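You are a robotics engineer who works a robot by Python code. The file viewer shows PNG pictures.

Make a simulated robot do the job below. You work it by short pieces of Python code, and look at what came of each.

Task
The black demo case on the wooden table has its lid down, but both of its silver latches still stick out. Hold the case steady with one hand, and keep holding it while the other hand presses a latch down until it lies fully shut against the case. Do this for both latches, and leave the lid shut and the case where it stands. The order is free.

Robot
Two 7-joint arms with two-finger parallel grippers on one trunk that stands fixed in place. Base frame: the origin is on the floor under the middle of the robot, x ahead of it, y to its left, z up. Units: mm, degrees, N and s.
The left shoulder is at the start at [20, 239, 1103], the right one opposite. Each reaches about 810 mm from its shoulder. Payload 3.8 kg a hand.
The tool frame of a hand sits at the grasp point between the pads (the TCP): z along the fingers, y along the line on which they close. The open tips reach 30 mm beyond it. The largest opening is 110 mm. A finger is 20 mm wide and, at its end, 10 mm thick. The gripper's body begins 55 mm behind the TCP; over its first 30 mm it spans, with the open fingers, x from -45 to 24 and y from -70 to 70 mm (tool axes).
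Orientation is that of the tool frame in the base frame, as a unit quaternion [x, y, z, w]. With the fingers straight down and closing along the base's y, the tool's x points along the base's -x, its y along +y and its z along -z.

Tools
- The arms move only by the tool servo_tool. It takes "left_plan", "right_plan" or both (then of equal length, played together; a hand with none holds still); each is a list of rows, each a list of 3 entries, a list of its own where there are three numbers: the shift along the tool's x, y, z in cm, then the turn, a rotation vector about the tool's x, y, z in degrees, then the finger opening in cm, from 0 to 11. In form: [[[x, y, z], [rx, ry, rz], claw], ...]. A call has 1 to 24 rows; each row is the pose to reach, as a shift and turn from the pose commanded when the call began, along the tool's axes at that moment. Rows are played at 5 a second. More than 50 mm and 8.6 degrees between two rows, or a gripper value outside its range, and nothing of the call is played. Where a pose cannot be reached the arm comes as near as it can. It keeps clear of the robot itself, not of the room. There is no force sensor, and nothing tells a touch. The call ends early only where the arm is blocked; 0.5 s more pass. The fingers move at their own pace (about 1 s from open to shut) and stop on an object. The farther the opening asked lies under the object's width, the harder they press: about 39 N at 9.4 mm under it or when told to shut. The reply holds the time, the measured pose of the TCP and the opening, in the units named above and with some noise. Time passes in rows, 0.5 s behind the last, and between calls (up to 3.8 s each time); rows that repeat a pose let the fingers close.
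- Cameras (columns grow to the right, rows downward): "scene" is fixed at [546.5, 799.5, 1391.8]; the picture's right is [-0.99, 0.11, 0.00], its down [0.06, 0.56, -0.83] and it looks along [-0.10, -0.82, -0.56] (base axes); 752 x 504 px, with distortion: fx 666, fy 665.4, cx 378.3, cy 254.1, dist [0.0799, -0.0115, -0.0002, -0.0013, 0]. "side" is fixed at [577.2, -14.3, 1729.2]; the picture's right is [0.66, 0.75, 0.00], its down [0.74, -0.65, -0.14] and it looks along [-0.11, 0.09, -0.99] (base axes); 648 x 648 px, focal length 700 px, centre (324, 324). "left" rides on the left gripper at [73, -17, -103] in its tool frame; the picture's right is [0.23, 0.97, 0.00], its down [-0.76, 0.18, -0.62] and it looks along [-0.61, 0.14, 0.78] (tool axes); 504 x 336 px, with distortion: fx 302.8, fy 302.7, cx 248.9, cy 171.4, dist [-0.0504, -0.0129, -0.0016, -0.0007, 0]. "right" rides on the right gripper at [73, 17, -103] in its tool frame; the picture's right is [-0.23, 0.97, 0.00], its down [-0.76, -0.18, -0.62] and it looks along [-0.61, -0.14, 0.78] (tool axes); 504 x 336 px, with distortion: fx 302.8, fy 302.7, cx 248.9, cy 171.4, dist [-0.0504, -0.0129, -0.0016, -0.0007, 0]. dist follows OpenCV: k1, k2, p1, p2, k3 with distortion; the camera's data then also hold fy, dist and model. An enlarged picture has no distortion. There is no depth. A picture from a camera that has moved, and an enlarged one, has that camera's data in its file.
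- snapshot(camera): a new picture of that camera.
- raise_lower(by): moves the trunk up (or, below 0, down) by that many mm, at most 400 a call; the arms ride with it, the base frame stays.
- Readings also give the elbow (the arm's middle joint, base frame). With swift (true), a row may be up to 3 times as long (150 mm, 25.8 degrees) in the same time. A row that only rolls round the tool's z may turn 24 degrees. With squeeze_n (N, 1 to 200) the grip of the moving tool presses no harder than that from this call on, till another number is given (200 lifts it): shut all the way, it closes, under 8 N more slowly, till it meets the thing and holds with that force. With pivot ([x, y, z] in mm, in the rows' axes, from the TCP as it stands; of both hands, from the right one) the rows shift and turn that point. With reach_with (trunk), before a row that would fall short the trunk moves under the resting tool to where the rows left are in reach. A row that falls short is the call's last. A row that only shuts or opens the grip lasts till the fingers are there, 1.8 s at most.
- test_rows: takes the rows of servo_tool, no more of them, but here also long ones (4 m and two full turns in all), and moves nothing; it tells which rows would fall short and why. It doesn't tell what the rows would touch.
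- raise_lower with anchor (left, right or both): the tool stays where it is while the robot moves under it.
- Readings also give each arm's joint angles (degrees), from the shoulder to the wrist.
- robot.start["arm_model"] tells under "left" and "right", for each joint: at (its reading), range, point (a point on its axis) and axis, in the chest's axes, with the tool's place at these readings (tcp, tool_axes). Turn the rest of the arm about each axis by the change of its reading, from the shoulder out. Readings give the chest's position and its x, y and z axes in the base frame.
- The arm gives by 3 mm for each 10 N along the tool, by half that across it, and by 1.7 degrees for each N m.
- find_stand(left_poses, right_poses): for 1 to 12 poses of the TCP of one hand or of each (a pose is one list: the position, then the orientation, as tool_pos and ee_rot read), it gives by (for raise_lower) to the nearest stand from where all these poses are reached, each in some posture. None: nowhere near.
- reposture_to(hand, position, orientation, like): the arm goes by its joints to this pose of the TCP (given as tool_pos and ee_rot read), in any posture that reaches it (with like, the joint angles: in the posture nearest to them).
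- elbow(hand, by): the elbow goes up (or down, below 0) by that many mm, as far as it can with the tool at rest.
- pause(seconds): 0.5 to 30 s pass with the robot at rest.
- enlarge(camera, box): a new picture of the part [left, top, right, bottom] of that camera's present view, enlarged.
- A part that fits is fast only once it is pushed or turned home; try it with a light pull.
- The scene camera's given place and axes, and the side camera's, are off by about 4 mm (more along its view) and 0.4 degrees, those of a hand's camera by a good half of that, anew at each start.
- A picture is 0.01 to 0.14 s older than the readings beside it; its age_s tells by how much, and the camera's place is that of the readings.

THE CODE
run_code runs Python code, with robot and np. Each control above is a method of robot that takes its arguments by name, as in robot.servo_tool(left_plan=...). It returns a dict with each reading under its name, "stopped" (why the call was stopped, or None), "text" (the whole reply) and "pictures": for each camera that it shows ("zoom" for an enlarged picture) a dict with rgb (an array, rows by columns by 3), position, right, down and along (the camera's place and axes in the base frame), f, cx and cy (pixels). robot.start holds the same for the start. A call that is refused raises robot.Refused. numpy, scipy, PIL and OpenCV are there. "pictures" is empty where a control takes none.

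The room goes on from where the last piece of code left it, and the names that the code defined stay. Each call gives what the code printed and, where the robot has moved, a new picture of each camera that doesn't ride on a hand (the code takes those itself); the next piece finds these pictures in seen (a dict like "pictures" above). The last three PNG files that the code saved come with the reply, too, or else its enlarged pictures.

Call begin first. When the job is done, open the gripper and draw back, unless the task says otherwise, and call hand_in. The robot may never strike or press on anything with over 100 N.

Request:
begin()

```text
The code runs in /workdir/runs/start0.
time_s: 0.0
left_tool_pos: [437.6, 378.1, 1075.3]
left_ee_rot: [-0.001, 1.0, 0.001, 0.001]
left_finger_gap: 109.8
left_joint angles: [-30.3, 130.7, 32.2, 93.3, 124.1, -83.6, 23.1]
left_elbow: [154.4, 475.1, 1281.9]
right_tool_pos: [484.6, -49.2, 1014.1]
right_ee_rot: [0.001, 1.0, 0.0, -0.001]
right_finger_gap: 110.1
right_joint angles: [94.5, 16.0, -78.3, 80.7, -87.7, 103.4, -114.6]
right_elbow: [335.0, -299.1, 1132.5]
trunk travel left (down, up): [-200.0, 370.0]
chest position: [-0.0, 0.9, 1103.2]
chest axes: [[1.0, -0.0002, 0.0], [0.0002, 1.0, 0.0], [0.0, 0.0, 1.0]]
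at 0 s; pictures: scene, side
```

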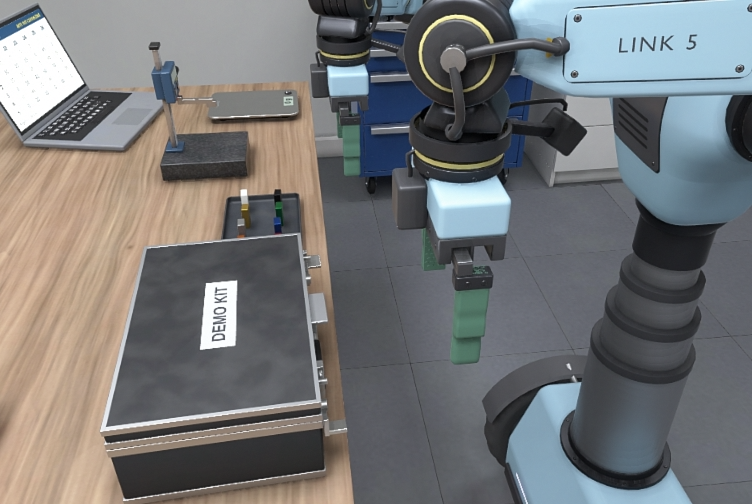

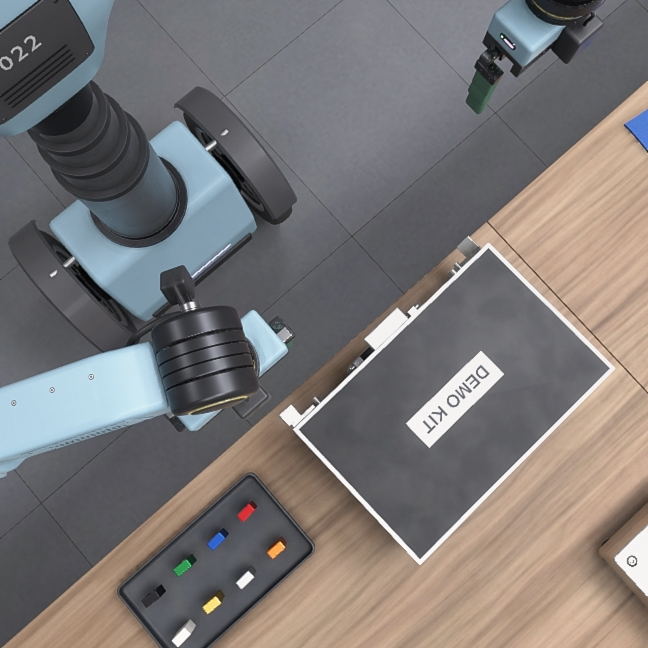

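```python
import numpy as np, json
from PIL import Image
print(robot.start.keys())
print(robot.start['arm_model'])
for k,v in robot.start['pictures'].items():
    print(k,{a:b for a,b in v.items() if a!='rgb'})
z=robot.enlarge(camera='scene',box=[270,220,390,470]); Image.fromarray(z['pictures']['zoom']['rgb']).save('a.png')
z=robot.enlarge(camera='side',box=[260,220,510,470]); Image.fromarray(z['pictures']['zoom']['rgb']).save('b.png')
l=robot.snapshot(camera='left')['pictures']['left']; r=robot.snapshot(camera='right')['pictures']['right']
Image.fromarray(np.hstack([l['rgb'],r['rgb']])).save('c.png')
print({a:b for a,b in l.items() if a!='rgb'})
```

```text
dict_keys(['stopped', 'text', 'time_s', 'left_tool_pos', 'left_ee_rot', 'left_finger_gap', 'left_joint angles', 'left_elbow', 'right_tool_pos', 'right_ee_rot', 'right_finger_gap', 'right_joint angles', 'right_elbow', 'trunk travel left (down, up)', 'chest position', 'chest axes', 'pictures', 'arm_model'])
{'left': {'at': [-30.33, 130.7, 32.2, 93.27, 124.12, -83.65, 23.1], 'range': [[-66.0, 170.0], [-23.0, 147.0], [-147.0, 147.0], [2.0, 144.0], [-164.0, 164.0], [-115.0, 115.0], [-172.0, 172.0]], 'point': [[20.0, 169.8, 0.0], [20.0, 238.8, 0.0], [51.9, 312.1, 54.4], [153.8, 472.9, 179.2], [252.2, 457.6, 185.1], [437.1, 378.6, 162.7], [437.1, 378.6, 107.7]], 'axis': [[0.0, -1.0, 0.0], [0.8631, 0.0, -0.505], [-0.3293, -0.7581, -0.5629], [0.136, 0.5518, -0.8228], [-0.9141, 0.3902, 0.1106], [-0.3926, -0.9197, 0.0], [-0.0001, 0.0, 1.0]], 'slides': [False, False, False, False, False, False, False], 'tcp': [437.2, 378.6, -27.3], 'tool_axes': [[-1.0, 0.0003, -0.0001], [0.0003, 1.0, 0.0], [0.0001, 0.0, -1.0]]}, 'right': {'at': [94.52, 15.99, -78.31, 80.65, -87.73, 103.45, -114.55], 'range': [[-66.0, 170.0], [-23.0, 147.0], [-147.0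, 147.0], [2.0, 144.0], [-164.0, 164.0], [-115.0, 115.0], [-172.0, 172.0]], 'point': [[20.0, -169.8, 0.0], [20.0, -238.8, 0.0], [112.7, -265.5, 7.3], [336.4, -299.8, 31.0], [401.8, -228.2, 54.3], [483.8, -49.2, 101.4], [483.8, -49.2, 46.4]], 'axis': [[0.0, -1.0, 0.0], [0.0788, 0.0, -0.9969], [0.9583, -0.2755, 0.0757], [-0.1328, -0.1948, 0.9718], [0.4053, 0.8841, 0.2326], [-0.9091, 0.4167, 0.0002], [-0.0001, 0.0001, -1.0]], 'slides': [False, False, False, False, False, False, False], 'tcp': [483.8, -49.2, -88.6], 'tool_axes': [[-1.0, 0.0013, 0.0001], [0.0013, 1.0, 0.0001], [-0.0001, 0.0001, -1.0]]}}
scene {'position': array([ 546.5,  799.5, 1391.8]), 'right': array([-0.9934,  0.1149,  0.    ]), 'down': array([ 0.0645,  0.5573, -0.8278]), 'along': array([-0.0951, -0.8223, -0.561 ]), 'f': 666.0, 'cx': 378.3, 'cy': 254.1, 'fy': 665.4, 'dist': array([ 0.0799, -0.0115, -0.0002, -0.0013,  0.    ]), 'model': 'radial', 'age_s': 0.045}
right {'position': array([ 409.8,  -31.8, 1118.4]), 'right': array([0.2277, 0.9737, 0.0011]), 'down': array([ 0.7619, -0.1789,  0.6225]), 'along': array([ 0.6063, -0.1409, -0.7826]), 'f': 302.8, 'cx': 248.9, 'cy': 171.4, 'fy': 302.7, 'dist': array([-0.0504, -0.0129, -0.0016, -0.0007,  0.    ]), 'model': 'radial', 'age_s': 0.028}
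left {'position': array([ 364.2,  362.6, 1178.6]), 'right': array([-2.265e-01,  9.740e-01,  3.000e-04]), 'down': array([0.7613, 0.1769, 0.6237]), 'along': array([ 0.6075,  0.1415, -0.7816]), 'f': 302.8, 'cx': 248.9, 'cy': 171.4, 'fy': 302.7, 'dist': array([-0.0504, -0.0129, -0.0016, -0.0007,  0.    ]), 'model': 'radial', 'age_s': 0.016}
side {'position': array([ 577.2,  -14.3, 1729.2]), 'right': array([0.6613, 0.7501, 0.    ]), 'down': array([ 0.7424, -0.6545, -0.1429]), 'along': array([-0.1072,  0.0945, -0.9897]), 'f': 700.1, 'cx': 324.0, 'cy': 324.0, 'age_s': 0.051}
{'position': array([ 364.2,  362.6, 1178.6]), 'right': array([-2.265e-01,  9.740e-01,  3.000e-04]), 'down': array([0.7613, 0.1769, 0.6237]), 'along': array([ 0.6075,  0.1415, -0.7816]), 'f': 302.8, 'cx': 248.9, 'cy': 171.4, 'fy': 302.7, 'dist': array([-0.0504, -0.0129, -0.0016, -0.0007,  0.    ]), 'model': 'radial', 'age_s': 0.016}
at 0 s; pictures: a.png, b.png, c.png
```

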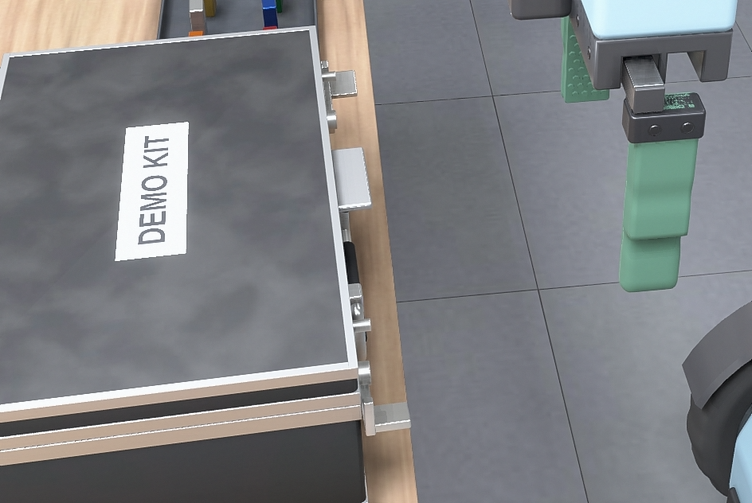

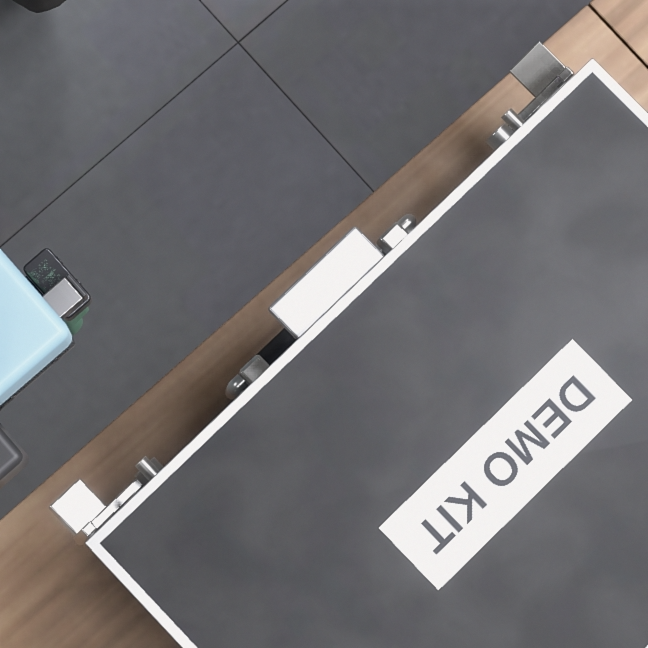

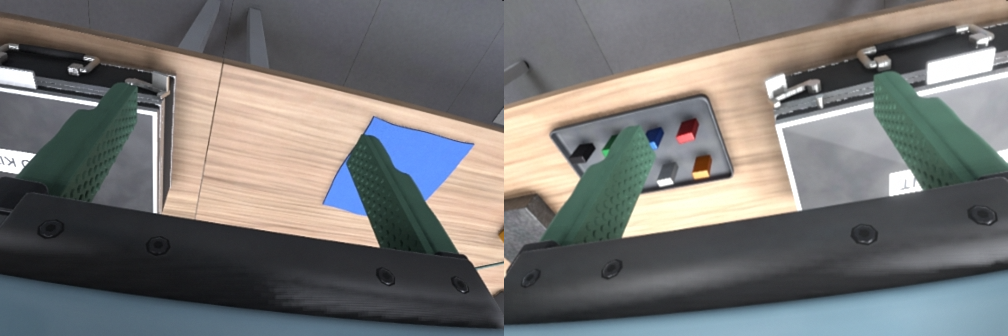

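```python
import cv2
from scipy.spatial.transform import Rotation as Rot
def save(p,name): Image.fromarray(p['rgb']).save(name)
def zoom(cam,box,name=None):
    z=robot.enlarge(camera=cam,box=box)['pictures']['zoom']
    if name: save(z,name)
    return z
def ray(p,uv):
    K=np.array([[p['f'],0,p['cx']],[0,p.get('fy',p['f']),p['cy']],[0,0,1.]])
    d=p.get('dist',None)
    if d is None: d=np.zeros(5)
    n=cv2.undistortPoints(np.array([[uv]],float),K,np.array(d,float))[0,0]
    v=np.array(p['right'])*n[0]+np.array(p['down'])*n[1]+np.array(p['along'])
    return np.array(p['position'],float),v/np.linalg.norm(v)
def proj(p,X):
    K=np.array([[p['f'],0,p['cx']],[0,p.get('fy',p['f']),p['cy']],[0,0,1.]])
    d=p.get('dist',None)
    if d is None: d=np.zeros(5)
    R=np.array([p['right'],p['down'],p['along']],float)
    Xc=(np.atleast_2d(X)-np.array(p['position']))@R.T
    return cv2.projectPoints(Xc.astype(float),np.zeros(3),np.zeros(3),K,np.array(d,float))[0][:,0]
def tri(*obs):
    A=np.zeros((3,3));b=np.zeros(3);rs=[]
    for p,uv in obs:
        o,v=ray(p,uv);M=np.eye(3)-np.outer(v,v);A+=M;b+=M@o;rs.append((o,M))
    X=np.linalg.solve(A,b)
    return X.round(1),[round(float(np.linalg.norm(M@(X-o))),1) for o,M in rs]
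def atz(p,uv,z):
    o,v=ray(p,uv);return (o+v*(z-o[2])/v[2]).round(1)
S=robot.start['pictures']
for a,b in [((146,247),(420,563)),((300,234),(293,429)),((321,403),(489,244)),((103,429),(614,368))]:
    print(tri((S['scene'],a),(S['side'],b)))
zl=zoom('left',[90,40,200,130],'a.png')
zr=zoom('right',[245,50,355,140],'b.png')
zs=zoom('scene',[290,365,370,455],'c.png')
for z in (zl,zr,zs): print({a:b for a,b in z.items() if a!='rgb'},z['rgb'].shape)
```

```text
(array([779.9, -35.6, 859.8]), [4.3, 4.3])
(array([560.7, -45.8, 860.6]), [5.1, 5.1])
(array([547.2, 294.6, 860.4]), [2.3, 2.3])
(array([765.6, 302.9, 861. ]), [2.9, 2.9])
{'position': array([ 364.2,  362.6, 1178.6]), 'right': array([-2.265e-01,  9.740e-01,  3.000e-04]), 'down': array([0.7613, 0.1769, 0.6237]), 'along': array([ 0.6075,  0.1415, -0.7816]), 'f': 1077.8, 'cx': 629.2, 'cy': 479.1, 'age_s': 0.016} (332, 504, 3)
{'position': array([ 409.8,  -31.8, 1118.4]), 'right': array([0.2277, 0.9737, 0.0011]), 'down': array([ 0.7619, -0.1789,  0.6225]), 'along': array([ 0.6063, -0.1409, -0.7826]), 'f': 1094.5, 'cx': 64.1, 'cy': 445.0, 'age_s': 0.028} (332, 504, 3)
{'position': array([ 546.5,  799.5, 1391.8]), 'right': array([-0.9934,  0.1149,  0.    ]), 'down': array([ 0.0645,  0.5573, -0.8278]), 'along': array([-0.0951, -0.8223, -0.561 ]), 'f': 3762.7, 'cx': 647.2, 'cy': -624.8, 'age_s': 0.045} (503, 752, 3)
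at 0 s; pictures: a.png, b.png, c.png
```

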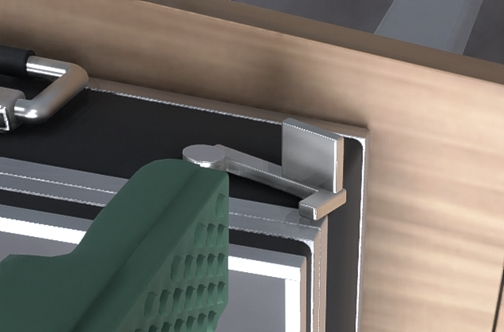

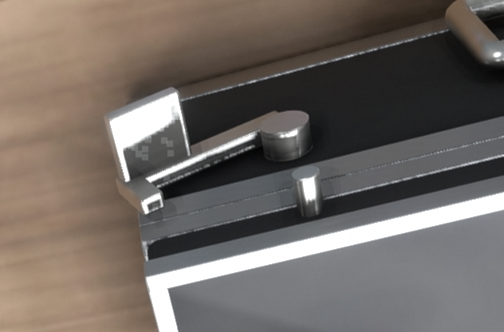

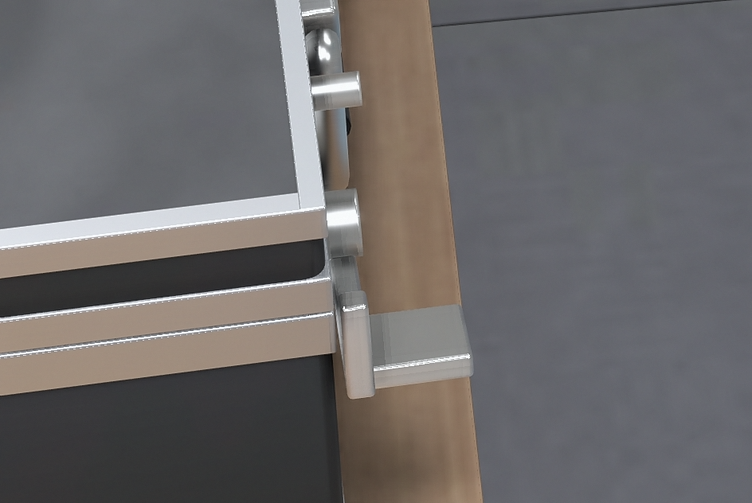

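```python
from scipy.spatial.transform import Slerp
ST=dict(robot.start)
CMD={h:[np.array(ST[h+'_tool_pos'],float),Rot.from_quat(ST[h+'_ee_rot']),11.0] for h in('left','right')}
R0=Rot.from_quat([0,1,0,0])
def ori(pitch=0,yaw=0,roll=0,side=0):
    # pitch: fingers tilt toward +x ; yaw about base z ; side: about base x ; roll about tool z
    return Rot.from_euler('z',yaw,degrees=True)*Rot.from_euler('x',side,degrees=True)*Rot.from_euler('y',-pitch,degrees=True)*R0*Rot.from_euler('z',roll,degrees=True)
def rows_for(h,wps,step=30,astep=7,n=None):
    p0,r0,g0=CMD[h]; rows=[];p,r=p0,r0
    for (P,Rr,G) in wps:
        P=np.array(P,float)
        k=n or max(1,int(np.ceil(np.linalg.norm(P-p)/step)),int(np.ceil(np.degrees((r.inv()*Rr).magnitude())/astep)))
        sl=Slerp([0,1],Rot.concatenate([r,Rr]))
        for i in range(1,k+1):
            t=i/k; q=p+(P-p)*t; rr=sl(t)
            rows.append([(r0.inv().apply(q-p0)/10).tolist(),(r0.inv()*rr).as_rotvec(degrees=True).tolist(),float(G)])
        p,r=P,Rr
    return rows
def report(res):
    global ST
    ST=res
    print('t',res['time_s'],'stopped',res['stopped'])
    for h in('left','right'):
        p=np.array(res[h+'_tool_pos']);r=Rot.from_quat(res[h+'_ee_rot'])
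        print(' ',h,p,'err',(p-CMD[h][0]).round(1),'rot err',(r*CMD[h][1].inv()).as_rotvec(degrees=True).round(1),'gap',res[h+'_finger_gap'],'q',res[h+'_joint angles'],'elb',res[h+'_elbow'])
def move(left=None,right=None,step=30,astep=7,hold=0,**kw):
    pl={}
    for h,w in(('left',left),('right',right)):
        if w is not None: pl[h]=rows_for(h,w,step,astep)
    N=max(len(v) for v in pl.values())+hold
    assert N<=24,N
    for h in pl: pl[h]+= [pl[h][-1]]*(N-len(pl[h]))
    res=robot.servo_tool(**{h+'_plan':v for h,v in pl.items()},**kw)
    for h,w in(('left',left),('right',right)):
        if w is not None: CMD[h]=[np.array(w[-1][0],float),w[-1][1],w[-1][2]]
    report(res)
    if res['stopped']: print(res['text'])
    return res
def test(left=None,right=None):
    pl={}
    for h,w in(('left',left),('right',right)):
        if w is not None: pl[h]=rows_for(h,w,60,15)
    N=max(len(v) for v in pl.values())
    for h in pl: pl[h]+= [pl[h][-1]]*(N-len(pl[h]))
    r=robot.test_rows(**{h+'_plan':v for h,v in pl.items()})
    print(r['text'])
# more geometry
print('left pin',tri((zs,(360,88)),(S['side'],(455,264))))
print('table z', tri((S['scene'],(239,236)),(S['side'],(277,549))))
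for uv in [(487,221),(0,648),(648,80),(250,425)]: print(atz(S['side'],uv,760))
print(atz(S['scene'],(353,503),760),atz(S['scene'],(307,84),760),atz(S['scene'],(325,474),760),atz(S['scene'],(124,499),760))
test(right=[([420,-10,900],ori(30),11)])
test(left=[([420,270,900],ori(30),11)])
```

```text
left pin (array([537.9, 248.4, 846.8]), [3.2, 3.2])
table z (array([ 662.9, -164.7,  788.7]), [6.7, 6.7])
[514.7 351.3 760. ]
[ 513.2 -524.3  760. ]
[515.4 676.3 760. ]
[510.1 -90.3 760. ]
[521.7 347.6 760. ] [ 535.9 -958.7  760. ] [550.  306.9 760. ] [766.4 311.  760. ]
every row is in reach
every row is in reach
at 0 s; pictures: scene, side
```

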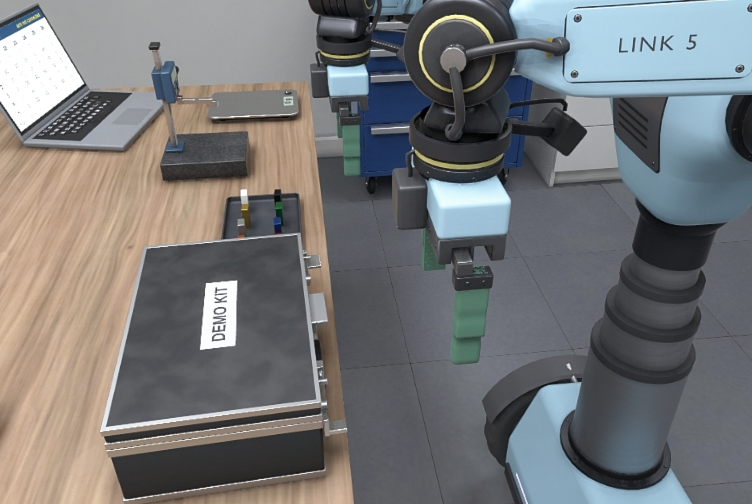

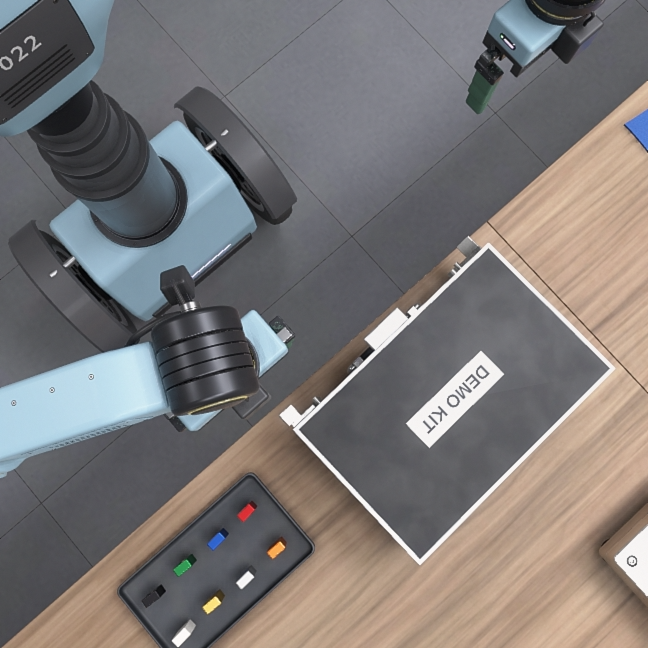

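```python
res=move(right=[([430,-10,900],ori(30),11)],left=[([430,280,900],ori(30),11)],step=20)
L1=robot.snapshot(camera='left')['pictures']['left']; R1=robot.snapshot(camera='right')['pictures']['right']
Image.fromarray(np.hstack([L1['rgb'][::-1,::-1],R1['rgb'][::-1,::-1]])).resize((1512,504)).save('c.png')
print(proj(L1,[[540,270,820]]),proj(R1,[[550,-20,820]]))
```

```text
t 2.7 stopped None
  left [429.3 280.  900.2] err [-0.7  0.   0.2] rot err [ 0.2  0.1 -0.2] gap 109.8 q [-44.4, 130.3, 25.7, 129.3, 59.3, -44.6, 86.3] elb [188.2, 475.4, 1241.4]
  right [429.6 -11.3 900.1] err [-0.4 -1.3  0.1] rot err [-0.  -0.   0.1] gap 110.1 q [86.2, 17.8, -93.3, 113.5, -125.0, 90.7, -83.6] elb [337.0, -306.2, 1081.4]
[[222.04657147 119.99831797]] [[254.35817269 130.57783396]]
at 3 s; pictures: scene, side, c.png
```

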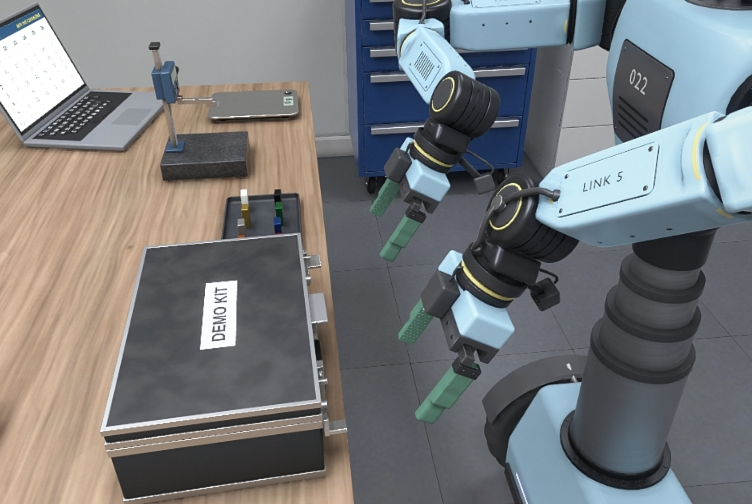

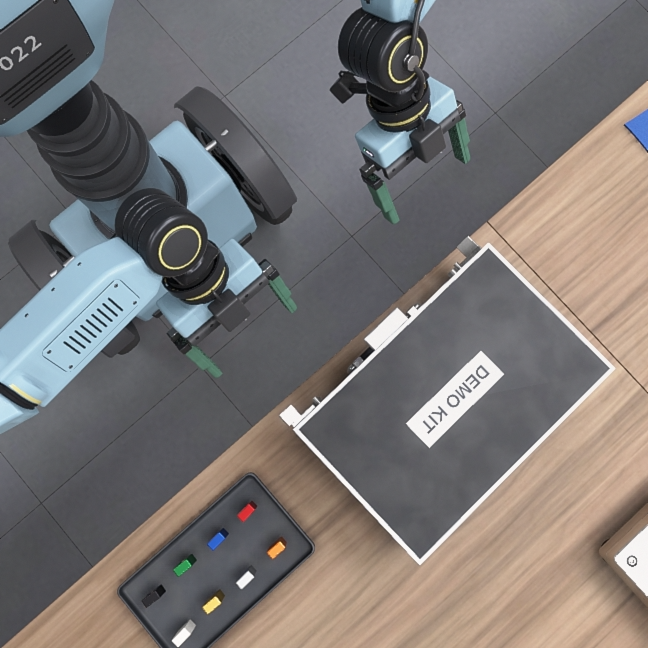

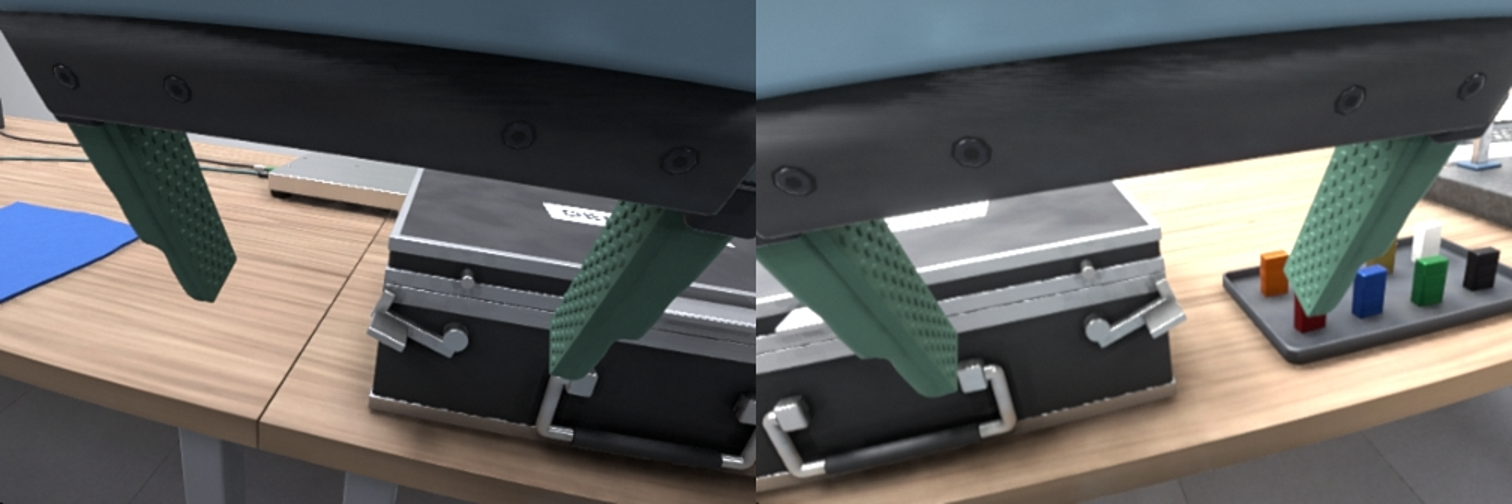

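```python
ZL=zoom('left',[175,85,275,175]); ZR=zoom('right',[205,90,305,180])
for z,n in((ZL,'a.png'),(ZR,'b.png')):
    Image.fromarray(z['rgb']).resize((z['rgb'].shape[1]*2,z['rgb'].shape[0]*2),Image.LANCZOS).save(n)
    print(z['rgb'].shape)
ZS2=zoom('scene',[280,230,350,290],'c.png')
```

```text
(332, 504, 3)
(332, 504, 3)
at 3 s; pictures: a.png, b.png, c.png
```

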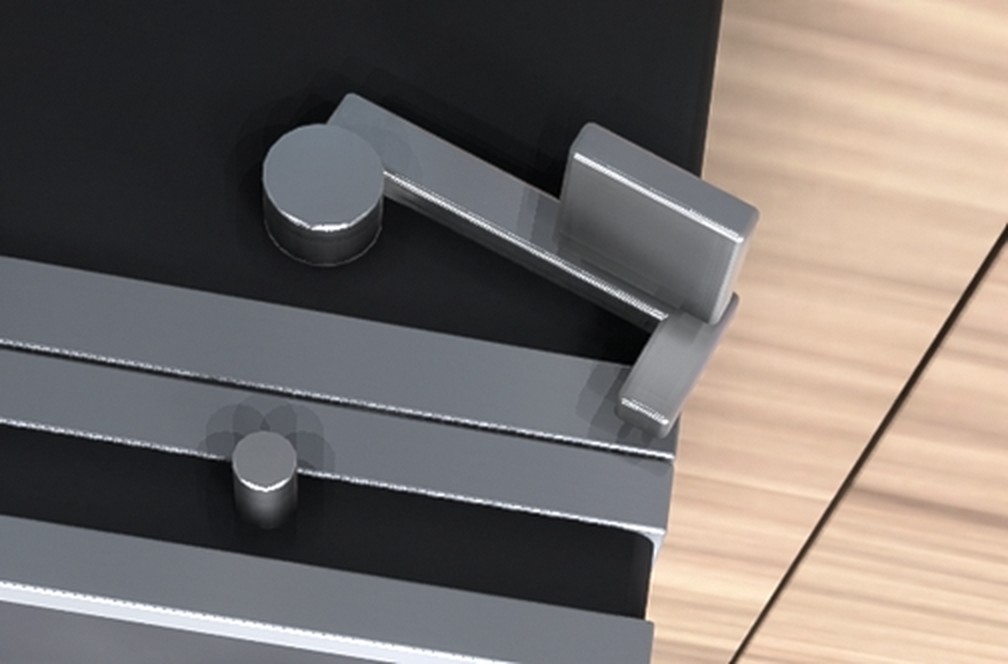

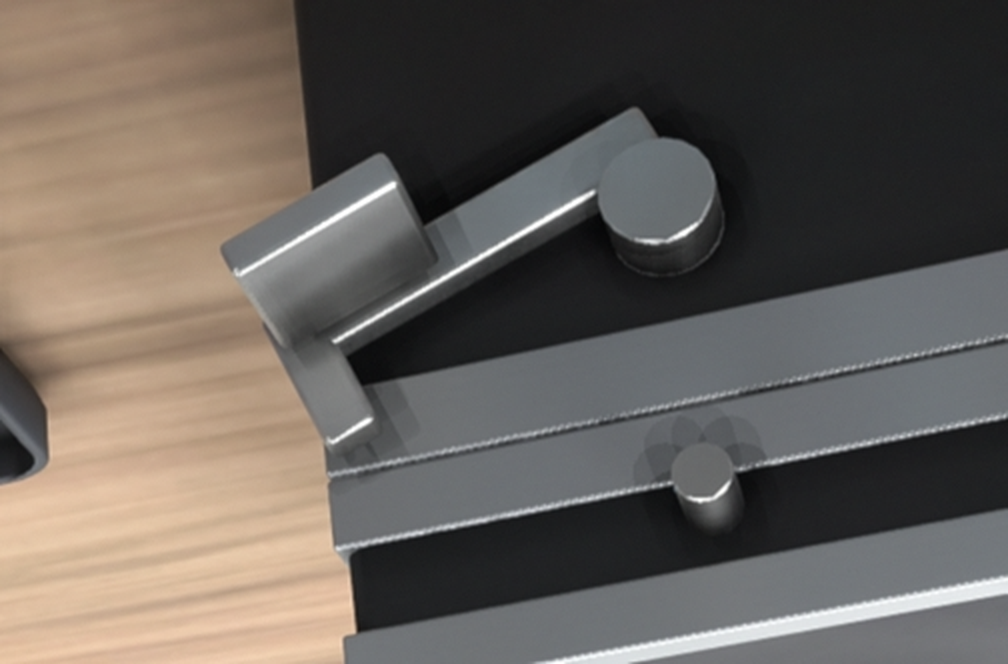

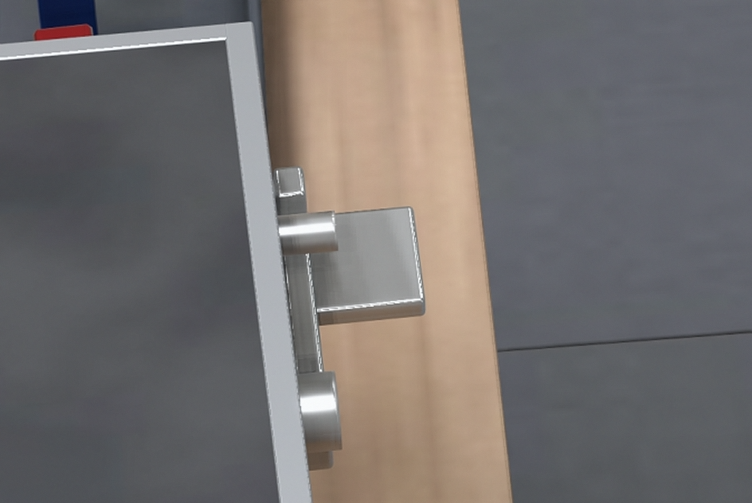

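```python
h=lambda u,v:((u+.5)/2-.5,(v+.5)/2-.5)
print('L pivot',tri((ZL,h(323,176)),(zl,(204,153))), tri((ZL,h(323,176)),(zs,(360,222))))
print('L pin',tri((ZL,h(265,460)),(zs,(360,88))))
print('L tab',tri((ZL,h(572,155)),(zl,(283,123))),tri((ZL,h(743,240)),(zl,(336,141))))
print('L tab s',tri((ZL,h(572,155)),(zs,(462,306))),tri((ZL,h(743,240)),(zs,(471,354))))
print('R pivot',tri((ZR,h(658,190)),(zr,(286,123))), tri((ZR,h(658,190)),(ZS2,(339,410))))
print('R pin',tri((ZR,h(703,472)),(zr,(306,173))), tri((ZR,h(703,472)),(ZS2,(336,230))))
print('R tab',tri((ZR,h(238,275)),(zr,(109,122))),tri((ZR,h(397,183)),(zr,(180,96))))
print('R tab s',tri((ZR,h(238,275)),(ZS2,(412,208))),tri((ZR,h(397,183)),(ZS2,(424,299))))
print('R lid corner',tri((ZR,h(345,637)),(zr,(146,262))))
print('L lid corner',tri((ZL,h(653,622)),(zl,(305,257))),tri((ZL,h(653,622)),(zs,(326,238))))
```

```text
L pivot (array([540.1, 250.6, 813.1]), [0.4, 0.4]) (array([543. , 250.4, 811. ]), [0.5, 0.5])
L pin (array([541.3, 250.4, 849.1]), [0.4, 0.4])
L tab (array([522.1, 277.6, 815.3]), [0.5, 0.5]) (array([521.2, 297.1, 822.3]), [0.3, 0.3])
L tab s (array([524. , 277.7, 813.7]), [0.7, 0.7]) (array([523.2, 297.3, 821. ]), [0.2, 0.2])
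R pivot (array([545.5,   2. , 812.3]), [0.8, 0.8]) (array([5.538e+02, 2.000e-01, 8.085e+02]), [1.5, 1.5])
R pin (array([543.3,   1.5, 850.5]), [0.6, 0.6]) (array([5.525e+02, 1.000e-01, 8.472e+02]), [1.0, 1.0])
R tab (array([529.8, -46.8, 821.6]), [0.2, 0.2]) (array([529.8, -26.6, 814. ]), [0.8, 0.8])
R tab s (array([538.8, -49.7, 817. ]), [1.0, 1.0]) (array([537.5, -29.4, 810.3]), [1.5, 1.5])
R lid corner (array([555.5, -43.7, 857.5]), [0.7, 0.7])
L lid corner (array([547.2, 296.1, 857.8]), [0.3, 0.3]) (array([549.9, 296.6, 856.4]), [0.5, 0.5])
at 3 s; pictures: none, as the robot has not moved
```

```python
yaw=np.radians(2.35); ex=np.array([np.cos(yaw),np.sin(yaw),0]); ey=np.array([-np.sin(yaw),np.cos(yaw),0]); ez=np.array([0,0,1.])
PIV={'L':np.array([541,250.5,812.]),'R':np.array([550,1.0,811.])}
SG={'L':1,'R':-1}
def un(k,th):
    t=np.radians(th);s=SG[k]
    return s*np.cos(t)*ey+np.sin(t)*ez, -s*np.sin(t)*ey+np.cos(t)*ez
def lp(k,th,r=37,n0=-22,back=0,roll=0,tho=None):
    u,n=un(k,th)
    P=PIV[k]+r*u+n0*n-(30+back)*ex
    if tho is not None: u,n=un(k,tho)
    Rr=Rot.from_matrix(np.column_stack([n,np.cross(ex,n),ex]))*Rot.from_euler('z',roll,degrees=True)
    return P,Rr
print('lid top corners', tri((ZL,h(653,622)),(zl,(305,257))), tri((L1,(503-390/1.5,335-237/1.5)),(zl,(300,268))))
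for hand,k in(('left','L'),('left','R'),('right','R'),('right','L')):
  for roll in (0,90,-90,180):
    w=[(*lp(k,20,back=50,roll=roll),0)]+[(*lp(k,t,roll=roll),0) for t in (20,45,70,95)]
    print(hand,k,roll,end=': ')
    try: test(**{hand:w})
    except Exception as e: print(e)
test(right=[([430,-10,960],ori(10),11),([630,100,960],ori(0),11),([630,100,885],ori(0),11)])
test(left=[([430,280,960],ori(10),11),([630,150,960],ori(0),11),([630,150,885],ori(0),11)])
```

```text
lid top corners (array([547.2, 296.1, 857.8]), [0.3, 0.3]) (array([547.9, 295.6, 864.3]), [0.7, 0.7])
left L 0: left hand would fall short: row 5, 6, 7, 8, 9, 10, 11, 12, 13, 14, 15, 16, 17, 18 (row 5: joint 1, 7 at its end (1 is at the shoulder); short by 5.0 mm and 6.0 degrees; another posture of the arm reaches the last pose; with reach_with the robot looks for a place from which the rows are in reach)
left L 90: left hand would fall short: row 5, 6, 7, 8, 9, 10, 11, 12, 13, 14 (row 5: joint 1, 7 at its end (1 is at the shoulder); short by 17.0 mm and 14.0 degrees; another posture of the arm reaches the last pose; with reach_with the robot looks for a place from which the rows are in reach)
left L -90: left hand would fall short: row 5, 6, 7, 8, 9, 10, 11, 12, 13, 14, 15 (row 5: joint 1, 2 at its end (1 is at the shoulder); short by 13.0 mm and 14.0 degrees; another posture of the arm reaches the last pose; with reach_with the robot looks for a place from which the rows are in reach)
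left L 180: left hand would fall short: row 4, 5, 6, 7, 8, 9, 10, 11, 12 (row 4: joint 1, 2 at its end (1 is at the shoulder); short by 20.0 mm and 12.0 degrees; another posture of the arm reaches the last pose; with reach_with the robot looks for a place from which the rows are in reach)
left R 0: left hand would fall short: row 3, 4, 5, 6, 7, 8, 9, 10, 11, 12, 13, 14, 15, 16, 17, 18 (row 3: joint 1, 2 at its end (1 is at the shoulder); short by 18.0 mm and 8.0 degrees; another posture of the arm reaches the last pose; with reach_with the robot looks for a place from which the rows are in reach)
left R 90: left hand would fall short: row 4, 5, 6, 7, 8, 9, 10, 11, 12, 13, 14, 15, 16 (row 4: joint 1, 7 at its end (1 is at the shoulder); short by 24.0 mm and 9.0 degrees; another posture of the arm reaches the last pose; with reach_with the robot looks for a place from which the rows are in reach)
left R -90: left hand would fall short: row 2, 3, 4, 5, 6, 7, 8, 9, 10, 11, 12, 13 (row 2: joint 1, 2 at its end (1 is at the shoulder); short by 21.0 mm and 6.0 degrees; another posture of the arm reaches the last pose; with reach_with the robot looks for a place from which the rows are in reach)
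left R 180: left hand would fall short: row 3, 4, 5, 6, 7, 8, 9, 10, 11, 12, 13 (row 3: joint 1, 2 at its end (1 is at the shoulder); short by 57.0 mm and 10.0 degrees; another posture of the arm reaches the last pose; with reach_with the robot looks for a place from which the rows are in reach)
right R 0: right hand would fall short: row 5, 6, 7, 8, 9, 10, 11, 12, 13, 14, 15, 16, 17, 18 (row 5: joint 5 at its end (1 is at the shoulder); short by 5.0 mm and 8.0 degrees; another posture of the arm reaches the last pose; with reach_with the robot looks for a place from which the rows are in reach)
right R 90: right hand would fall short: row 8, 9, 10, 11, 12, 13, 14, 15, 16 (row 8: joint 3, 5 at its end (1 is at the shoulder); short by 4.0 mm and 4.0 degrees; another posture of the arm reaches the last pose; with reach_with the robot looks for a place from which the rows are in reach)
right R -90: right hand would fall short: row 4, 5, 6, 7, 8, 9, 10, 11, 12, 13 (row 4: joint 3, 5 at its end (1 is at the shoulder); short by 13.0 mm and 9.0 degrees; another posture of the arm reaches the last pose; with reach_with the robot looks for a place from which the rows are in reach)
right R 180: right hand would fall short: row 5, 6, 7, 8, 9, 10, 11, 12 (row 5: joint 3, 5 at its end (1 is at the shoulder); short by 25.0 mm and 13.0 degrees; another posture of the arm reaches the last pose; with reach_with the robot looks for a place from which the rows are in reach)
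right L 0: right hand would fall short: row 5, 6, 7, 8, 9, 10, 11, 12, 13, 14, 15, 16, 17, 18 (row 5: the arm would meet the robot's body; short by 9.0 mm and 5.0 degrees; no clear posture reaches the last pose from here; with reach_with the robot looks for a place from which the rows are in reach)
right L 90: right hand would fall short: row 4, 5, 6, 7, 8, 9, 10, 11, 12, 13, 14 (row 4: the arm would meet the robot's body; short by 7.0 mm and 2.0 degrees; no clear posture reaches the last pose from here; with reach_with the robot looks for a place from which the rows are in reach)
right L -90: right hand would fall short: row 6, 7, 8, 9, 10, 11, 12, 13, 14, 15 (row 6: joint 2, 5 at its end (1 is at the shoulder); short by 20.0 mm and 8.0 degrees; no clear posture reaches the last pose from here; with reach_with the robot looks for a place from which the rows are in reach)
right L 180: right hand would fall short: row 5, 6, 7, 8, 9, 10, 11, 12, 13 (row 5: joint 2, 5 at its end (1 is at the shoulder); short by 51.0 mm and 10.0 degrees; no clear posture reaches the last pose from here; with reach_with the robot looks for a place from which the rows are in reach)
right hand would fall short: row 5, 6, 7, 8 (row 5: joint 2 at its end (1 is at the shoulder); short by 10.0 mm and 0.0 degrees; no clear posture reaches the last pose from here; with reach_with the robot looks for a place from which the rows are in reach)
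left hand would fall short: row 5, 6, 7, 8 (row 5: joint 1, 2 at its end (1 is at the shoulder); short by 55.0 mm and 2.0 degrees; another posture of the arm reaches the last pose; with reach_with the robot looks for a place from which the rows are in reach)
at 3 s; pictures: scene, side
```

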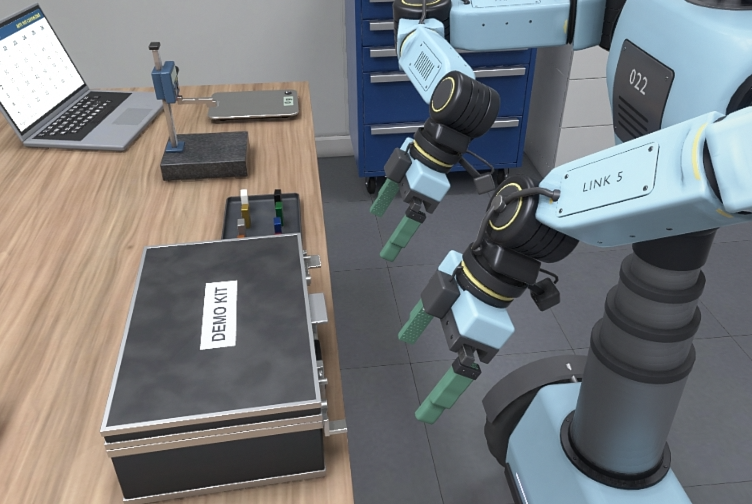

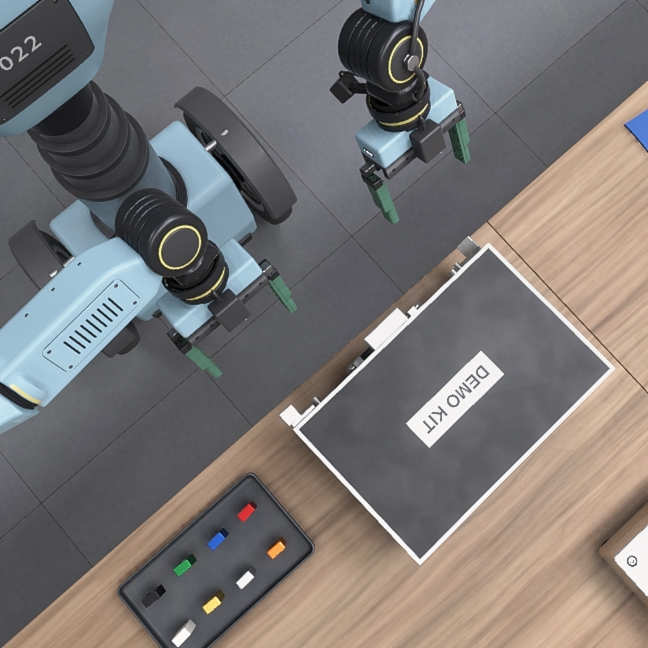

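```python
from scipy.optimize import least_squares
AM=robot.start['arm_model']
def fk(h,q,chest=None,allp=False):
    m=AM[h]; c=np.array(ST['chest position']) if chest is None else chest
    Rm=np.eye(3);t=np.zeros(3);pts=[]
    for i in range(7):
        a=np.array(m['axis'][i]);a=a/np.linalg.norm(a);p=np.array(m['point'][i])
        pts.append(Rm@p+t+c)
        Ri=cv2.Rodrigues(a*np.radians(q[i]-m['at'][i]))[0]
        t=t+Rm@(p-Ri@p);Rm=Rm@Ri
    P=Rm@np.array(m['tcp'])+t+c;Rr=Rm@np.array(m['tool_axes']).T
    return (P,Rr,np.array(pts)) if allp else (P,Rr)
for hh in('left','right'):
    P,Rr=fk(hh,ST[hh+'_joint angles']);print(P,ST[hh+'_tool_pos'],Rot.from_matrix(Rr).as_quat(),ST[hh+'_ee_rot'])
RG=np.array(AM['left']['range']);MID=RG.mean(1);HW=(RG[:,1]-RG[:,0])/2
def ik(h,P,Rr,q0,w=0.02,chest=None,wm=0.0):
    Rm=Rr.as_matrix()
    def f(q):
        p,r=fk(h,q,chest)
        return np.r_[p-P,200*cv2.Rodrigues(r@Rm.T)[0].ravel(),w*(q-q0),wm*((q-MID)/HW)**4]
    s=least_squares(f,np.clip(q0,RG[:,0]+1,RG[:,1]-1),bounds=(RG[:,0],RG[:,1]),max_nfev=60)
    return s.x,np.linalg.norm(s.fun[:6])
def margin(q): return np.min(np.minimum(q-RG[:,0],RG[:,1]-q))
rng=np.random.default_rng(0)
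def sols(h,P,Rr,N=14):
    out=[]
    for i in range(N):
        q,e=ik(h,P,Rr,MID+HW*rng.uniform(-.8,.8,7),w=0.0,wm=1.0)
        if e<1 and not any(np.abs(q-o).max()<15 for o in out): out.append(q)
    return out
import time;t0=time.time()
for hand,k in(('left','L'),('right','R')):
  for roll in (0,90,-90,180):
    for q in sols(hand,*lp(k,55,roll=roll),N=8):
        print(hand,roll,q.round(),'m',margin(q).round(),'elb',fk(hand,q,allp=True)[2][3].round())
print(time.time()-t0)
```

```text
[429.69028332 281.30400435 901.221813  ] [429.3, 280.0, 900.2] [0.00344763 0.96603512 0.00152668 0.25838331] [0.002, 0.966, 0.001, 0.258]
[429.00213159  -9.86715054 899.77220549] [429.6, -11.3, 900.1] [-3.44597086e-04  9.65767961e-01 -2.88031420e-04  2.59407101e-01] [-0.001, 0.966, 0.0, 0.259]
left 0 [ 44.  57. -85. 109. 131.  63.  61.] m 33.0 elb [159. 496. 962.]
left 0 [  -2.   -9.   15.  109. -142.   21.  -99.] m 14.0 elb [ 36. 198. 783.]
left 0 [ -4.   1.   6. 109.  15. -16. 112.] m 24.0 elb [ 26. 249. 780.]
left 0 [  16.   50.  -49.  109.  -53.  -48. -134.] m 35.0 elb [101. 474. 895.]
left 0 [  48.   58.  -91.  109.  -48.  -65. -117.] m 35.0 elb [168. 496. 972.]
left 90 [  1.  34. -22. 109. 129.  32. -64.] m 35.0 elb [ 51. 412. 831.]
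left 90 [  9.  45. -37. 109. -53. -42. 130.] m 35.0 elb [ 79. 454. 868.]
left 90 [ 47.  58. -89. 109. -48. -65. 152.] m 20.0 elb [165. 496. 968.]
left 90 [   0.  -16.   21.  109. -133.   26.  156.] m 7.0 elb [ 48. 161. 790.]
left -90 [ -0. -15.  20. 109.  46. -25. 158.] m 8.0 elb [ 46. 166. 789.]
left -90 [ -2.  28. -16. 109. -47. -26. -74.] m 35.0 elb [ 39. 383. 814.]
left -90 [  59.   57. -104.  109.  -46.  -70.  -23.] m 35.0 elb [188. 494. 993.]
left -90 [ -4.  20.  -8. 109. -37. -20. -91.] m 35.0 elb [ 29. 345. 797.]
left 180 [ 36.  57. -76. 109. -50. -60.  58.] m 35.0 elb [145. 494. 946.]
left 180 [ -2.  27. -15. 109. -46. -25.  15.] m 35.0 elb [ 38. 379. 812.]
left 180 [  -2.   -9.   15.  109. -141.   21.   80.] m 14.0 elb [ 37. 196. 783.]
left 180 [ 22.  53. -56. 109. -52. -52.  50.] m 35.0 elb [114. 482. 911.]
right 0 [ 23.  14. -56.  97. 122.  55.  26.] m 37.0 elb [ 158. -291.  815.]
right 0 [  4.  -8. -27.  97. 112.  27.   4.] m 15.0 elb [  67. -180.  788.]
right 0 [  25.   15.  -59.   97.  -57.  -57. -153.] m 19.0 elb [ 167. -297.  821.]
right 90 [ 49.  21. -91.  97. -42. -77. -45.] m 38.0 elb [ 255. -328.  900.]
right 90 [ 26.  16. -61.  97. 124.  59. 119.] m 39.0 elb [ 174. -301.  825.]
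right 90 [  5.  -6. -29.  97. 113.  29.  96.] m 17.0 elb [  73. -191.  787.]
right 90 [  8.  -1. -34.  97. -66. -35. -79.] m 22.0 elb [  88. -216.  788.]
right -90 [ 34.  19. -71.  97. -52. -65. 124.] m 42.0 elb [ 202. -316.  847.]
right -90 [  2. -12. -22.  97. -68. -22.  90.] m 11.0 elb [  56. -158.  792.]
right -90 [  8.  -1. -34.  97. 114.  35. -79.] m 22.0 elb [  88. -216.  788.]
right 180 [ 29.  17. -64.  97. -55. -61.  30.] m 40.0 elb [ 182. -306.  831.]
right 180 [  0. -16. -19.  97. -67. -18.  -5.] m 7.0 elb [  49. -140.  796.]
right 180 [ -1. -20. -15.  97. 116.  14. 168.] m 3.0 elb [  43. -120.  803.]
right 180 [  7.  -2. -33.  97. -67. -34.  10.] m 21.0 elb [  85. -211.  787.]
2.533653974533081
at 3 s; pictures: none, as the robot has not moved
```

```python
qL=np.array([44,57,-85,109,131,63,61.])
for th in (10,20,55,95):
    q,e=ik('left',*lp('L',th),qL);print(th,q.round(),round(e,2))
Pm=np.array([490,330,1030.]);Rm_=lp('L',20)[1]
q=qL
for t in np.linspace(0,1,5):
    q,e=ik('left',lp('L',20,back=50)[0]*(1-t)+Pm*t,Rm_,q);print(q.round(),round(e,2))
qLm=q
q0,e=ik('left',np.array([440,350,1050.]),ori(30),np.array(ST['left_joint angles']));print('start',q0.round(),e)
for t in np.linspace(0,1,11):
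    P,Rr,pts=fk('left',q0*(1-t)+qLm*t,allp=True);print(P.round(),Rr[:,2].round(2),pts[3].round())
for y,pitch,yw in((60,25,15),(40,25,15),(60,30,0),(40,20,20)):
    q,e=ik('right',np.array([610,y,890.]),ori(pitch,yw),np.array(ST['right_joint angles']),wm=1);print(y,pitch,yw,q.round(),round(e,2),margin(q).round())
test(left=[([440,350,1050],ori(30),0)])
test(right=[([430,-10,960],ori(30),11),([610,50,960],ori(25,15),11),([610,50,885],ori(25,15),11)])
```

```text
10 [ 36.  54. -79. 104. 125.  60. 108.] 0.01
20 [ 37.  55. -80. 105. 127.  61.  98.] 0.01
55 [ 44.  57. -85. 109. 131.  63.  61.] 0.0
95 [ 52.  56. -92. 113. 136.  68.  19.] 0.01
[ 34.  59. -83. 113. 124.  67.  97.] 0.01
[ 38.  65. -80. 121. 131.  65.  92.] 0.0
[ 44.  70. -77. 127. 141.  63.  87.] 0.0
[ 50.  74. -74. 131. 151.  60.  81.] 0.0
[ 57.  77. -70. 133. 164.  57.  75.] 0.0
start [-24. 115.  33. 120.  91. -63.  47.] 0.01395141190808113
[ 440.  350. 1050.] [ 0.5   0.   -0.87] [ 103.  525. 1231.]
[ 435.  336. 1044.] [ 0.54 -0.21 -0.82] [  80.  536. 1219.]
[ 434.  322. 1048.] [ 0.59 -0.4  -0.7 ] [  62.  545. 1201.]
[ 437.  310. 1059.] [ 0.66 -0.54 -0.53] [  49.  553. 1181.]
[ 444.  304. 1074.] [ 0.73 -0.6  -0.32] [  41.  558. 1159.]
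[ 452.  305. 1088.] [ 0.8  -0.59 -0.12] [  40.  561. 1136.]
[ 462.  312. 1096.] [ 0.86 -0.5   0.03] [  44.  562. 1114.]
[ 473.  321. 1095.] [ 0.92 -0.38  0.13] [  53.  562. 1094.]
[ 482.  328. 1082.] [ 0.96 -0.23  0.15] [  68.  559. 1078.]
[ 489.  331. 1059.] [ 0.99 -0.09  0.1 ] [  86.  554. 1066.]
[ 490.  330. 1030.] [1.   0.04 0.  ] [ 107.  548. 1059.]
60 25 15 [  85.   -4.  -89.   52. -112.   69. -136.] 0.03 19.0
40 25 15 [  85.    0.  -89.   56. -112.   70. -136.] 0.03 23.0
60 30 0 [  86.   -5.  -93.   54. -119.   71. -115.] 0.03 18.0
40 20 20 [  84.   -2.  -86.   49. -108.   73. -147.] 0.04 21.0
every row is in reach
every row is in reach
at 3 s; pictures: scene, side
```

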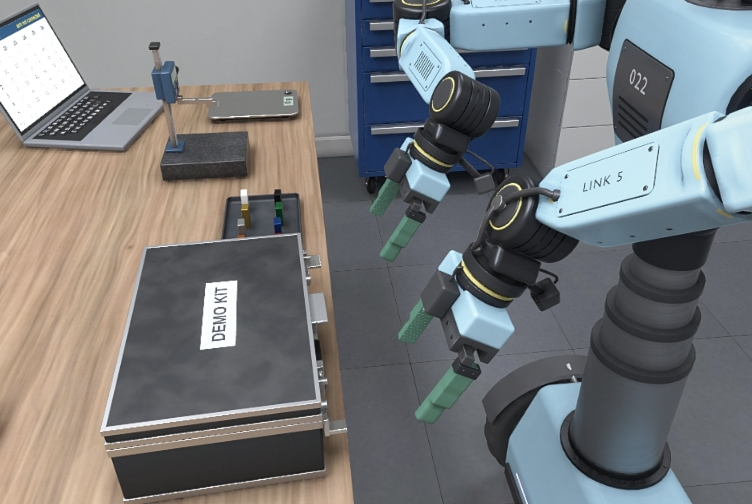

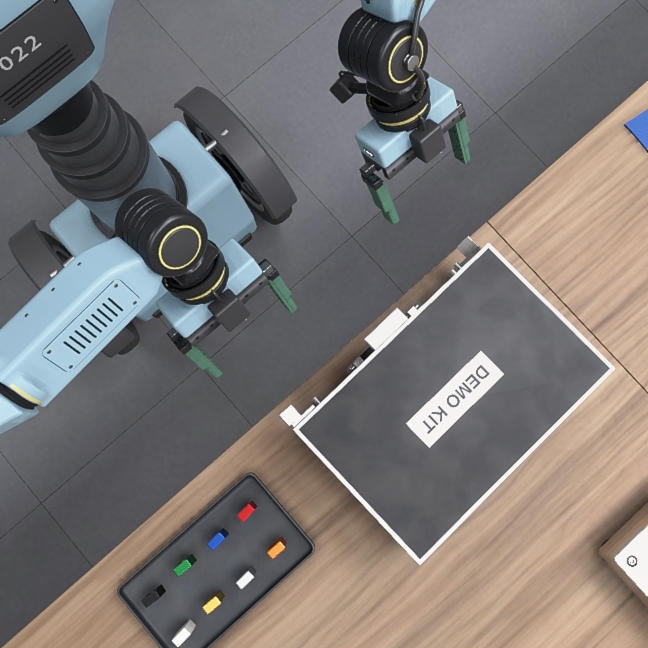

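```python
move(left=[([440,350,1050],ori(30),0)],step=25)
Pm=np.array([490,330,990.])
qLm,e=ik('left',Pm,Rm_,np.array([40,68,-72,126,140,58,85.]));print(qLm.round(),e)
res=robot.reposture_to(hand='left',position=Pm.tolist(),orientation=Rm_.as_quat().tolist(),like=qLm.tolist())
CMD['left']=[Pm,Rm_,0.0];report(res);print(res['chest position'])
```

```text
t 4.7 stopped None
  left [ 438.4  350.8 1049.7] err [-1.6  0.8 -0.3] rot err [ 0.1 -0.  -0.2] gap 0.0 q [-15.0, 122.0, 20.1, 120.5, 96.4, -54.1, 46.3] elb [96.0, 508.2, 1271.5]
  right [429.7 -11.3 900.1] err [-0.3 -1.3  0.1] rot err [-0.  -0.   0.1] gap 110.1 q [86.2, 17.8, -93.3, 113.5, -125.0, 90.7, -83.6] elb [337.0, -306.2, 1081.4]
[ 47.  75. -67. 131. 155.  57.  79.] 0.005379854803805291
t 7.8 stopped None
  left [490.8 329.9 990.2] err [ 0.8 -0.1  0.2] rot err [ 0.1 -0.   0. ] gap 0.0 q [45.9, 75.5, -65.3, 130.7, 155.5, 56.7, 78.4] elb [105.2, 541.5, 1036.2]
  right [429.7 -11.3 900.1] err [-0.3 -1.3  0.1] rot err [-0.  -0.   0.1] gap 110.1 q [86.3, 17.8, -93.2, 113.5, -124.9, 90.7, -83.7] elb [334.1, -308.8, 1080.7]
[-0.2, 0.7, 1102.1]
at 8 s; pictures: scene, side
```

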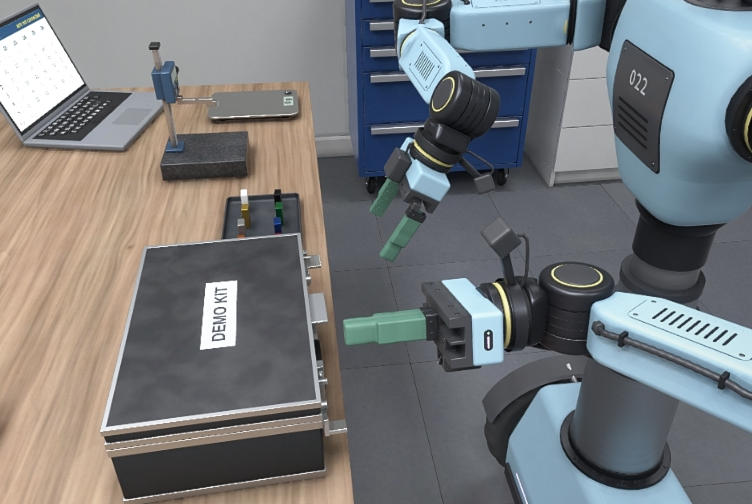

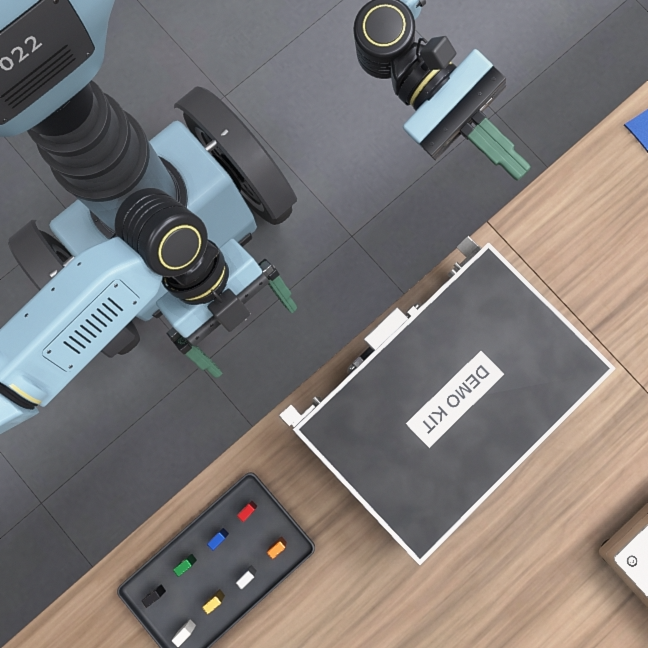

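```python
Ppre,Rpre=lp('L',20,n0=-30,back=45)
move(left=[([466,305,920],Rpre,0),(Ppre,Rpre,0)],right=[([440,0,960],ori(28,3),11),([605,55,935],ori(25,8),11)],step=20)
L2=robot.snapshot(camera='left')['pictures']['left']; R2=robot.snapshot(camera='right')['pictures']['right']
Image.fromarray(np.hstack([L2['rgb'],R2['rgb'][::-1,::-1]])).resize((1512,504)).save('c.png')
print(proj(L2,[PIV['L']]))
```

```text
t 10.9 stopped None
  left [465.3 292.3 796.1] err [ 1.1 -0.1 -0.4] rot err [ 0.  -0.1  0.1] gap 0.0 q [29.4, 58.3, -76.9, 110.6, 122.3, 63.7, 97.1] elb [120.5, 496.2, 936.0]
  right [604.   55.5 934.6] err [-1.   0.5 -0.4] rot err [-0.1  0.1 -0. ] gap 110.1 q [89.5, -3.4, -87.8, 54.1, -111.2, 75.5, -128.3] elb [341.9, -187.5, 1103.0]
[[322.85884996  52.58136358]]
at 11 s; pictures: scene, side, c.png
```

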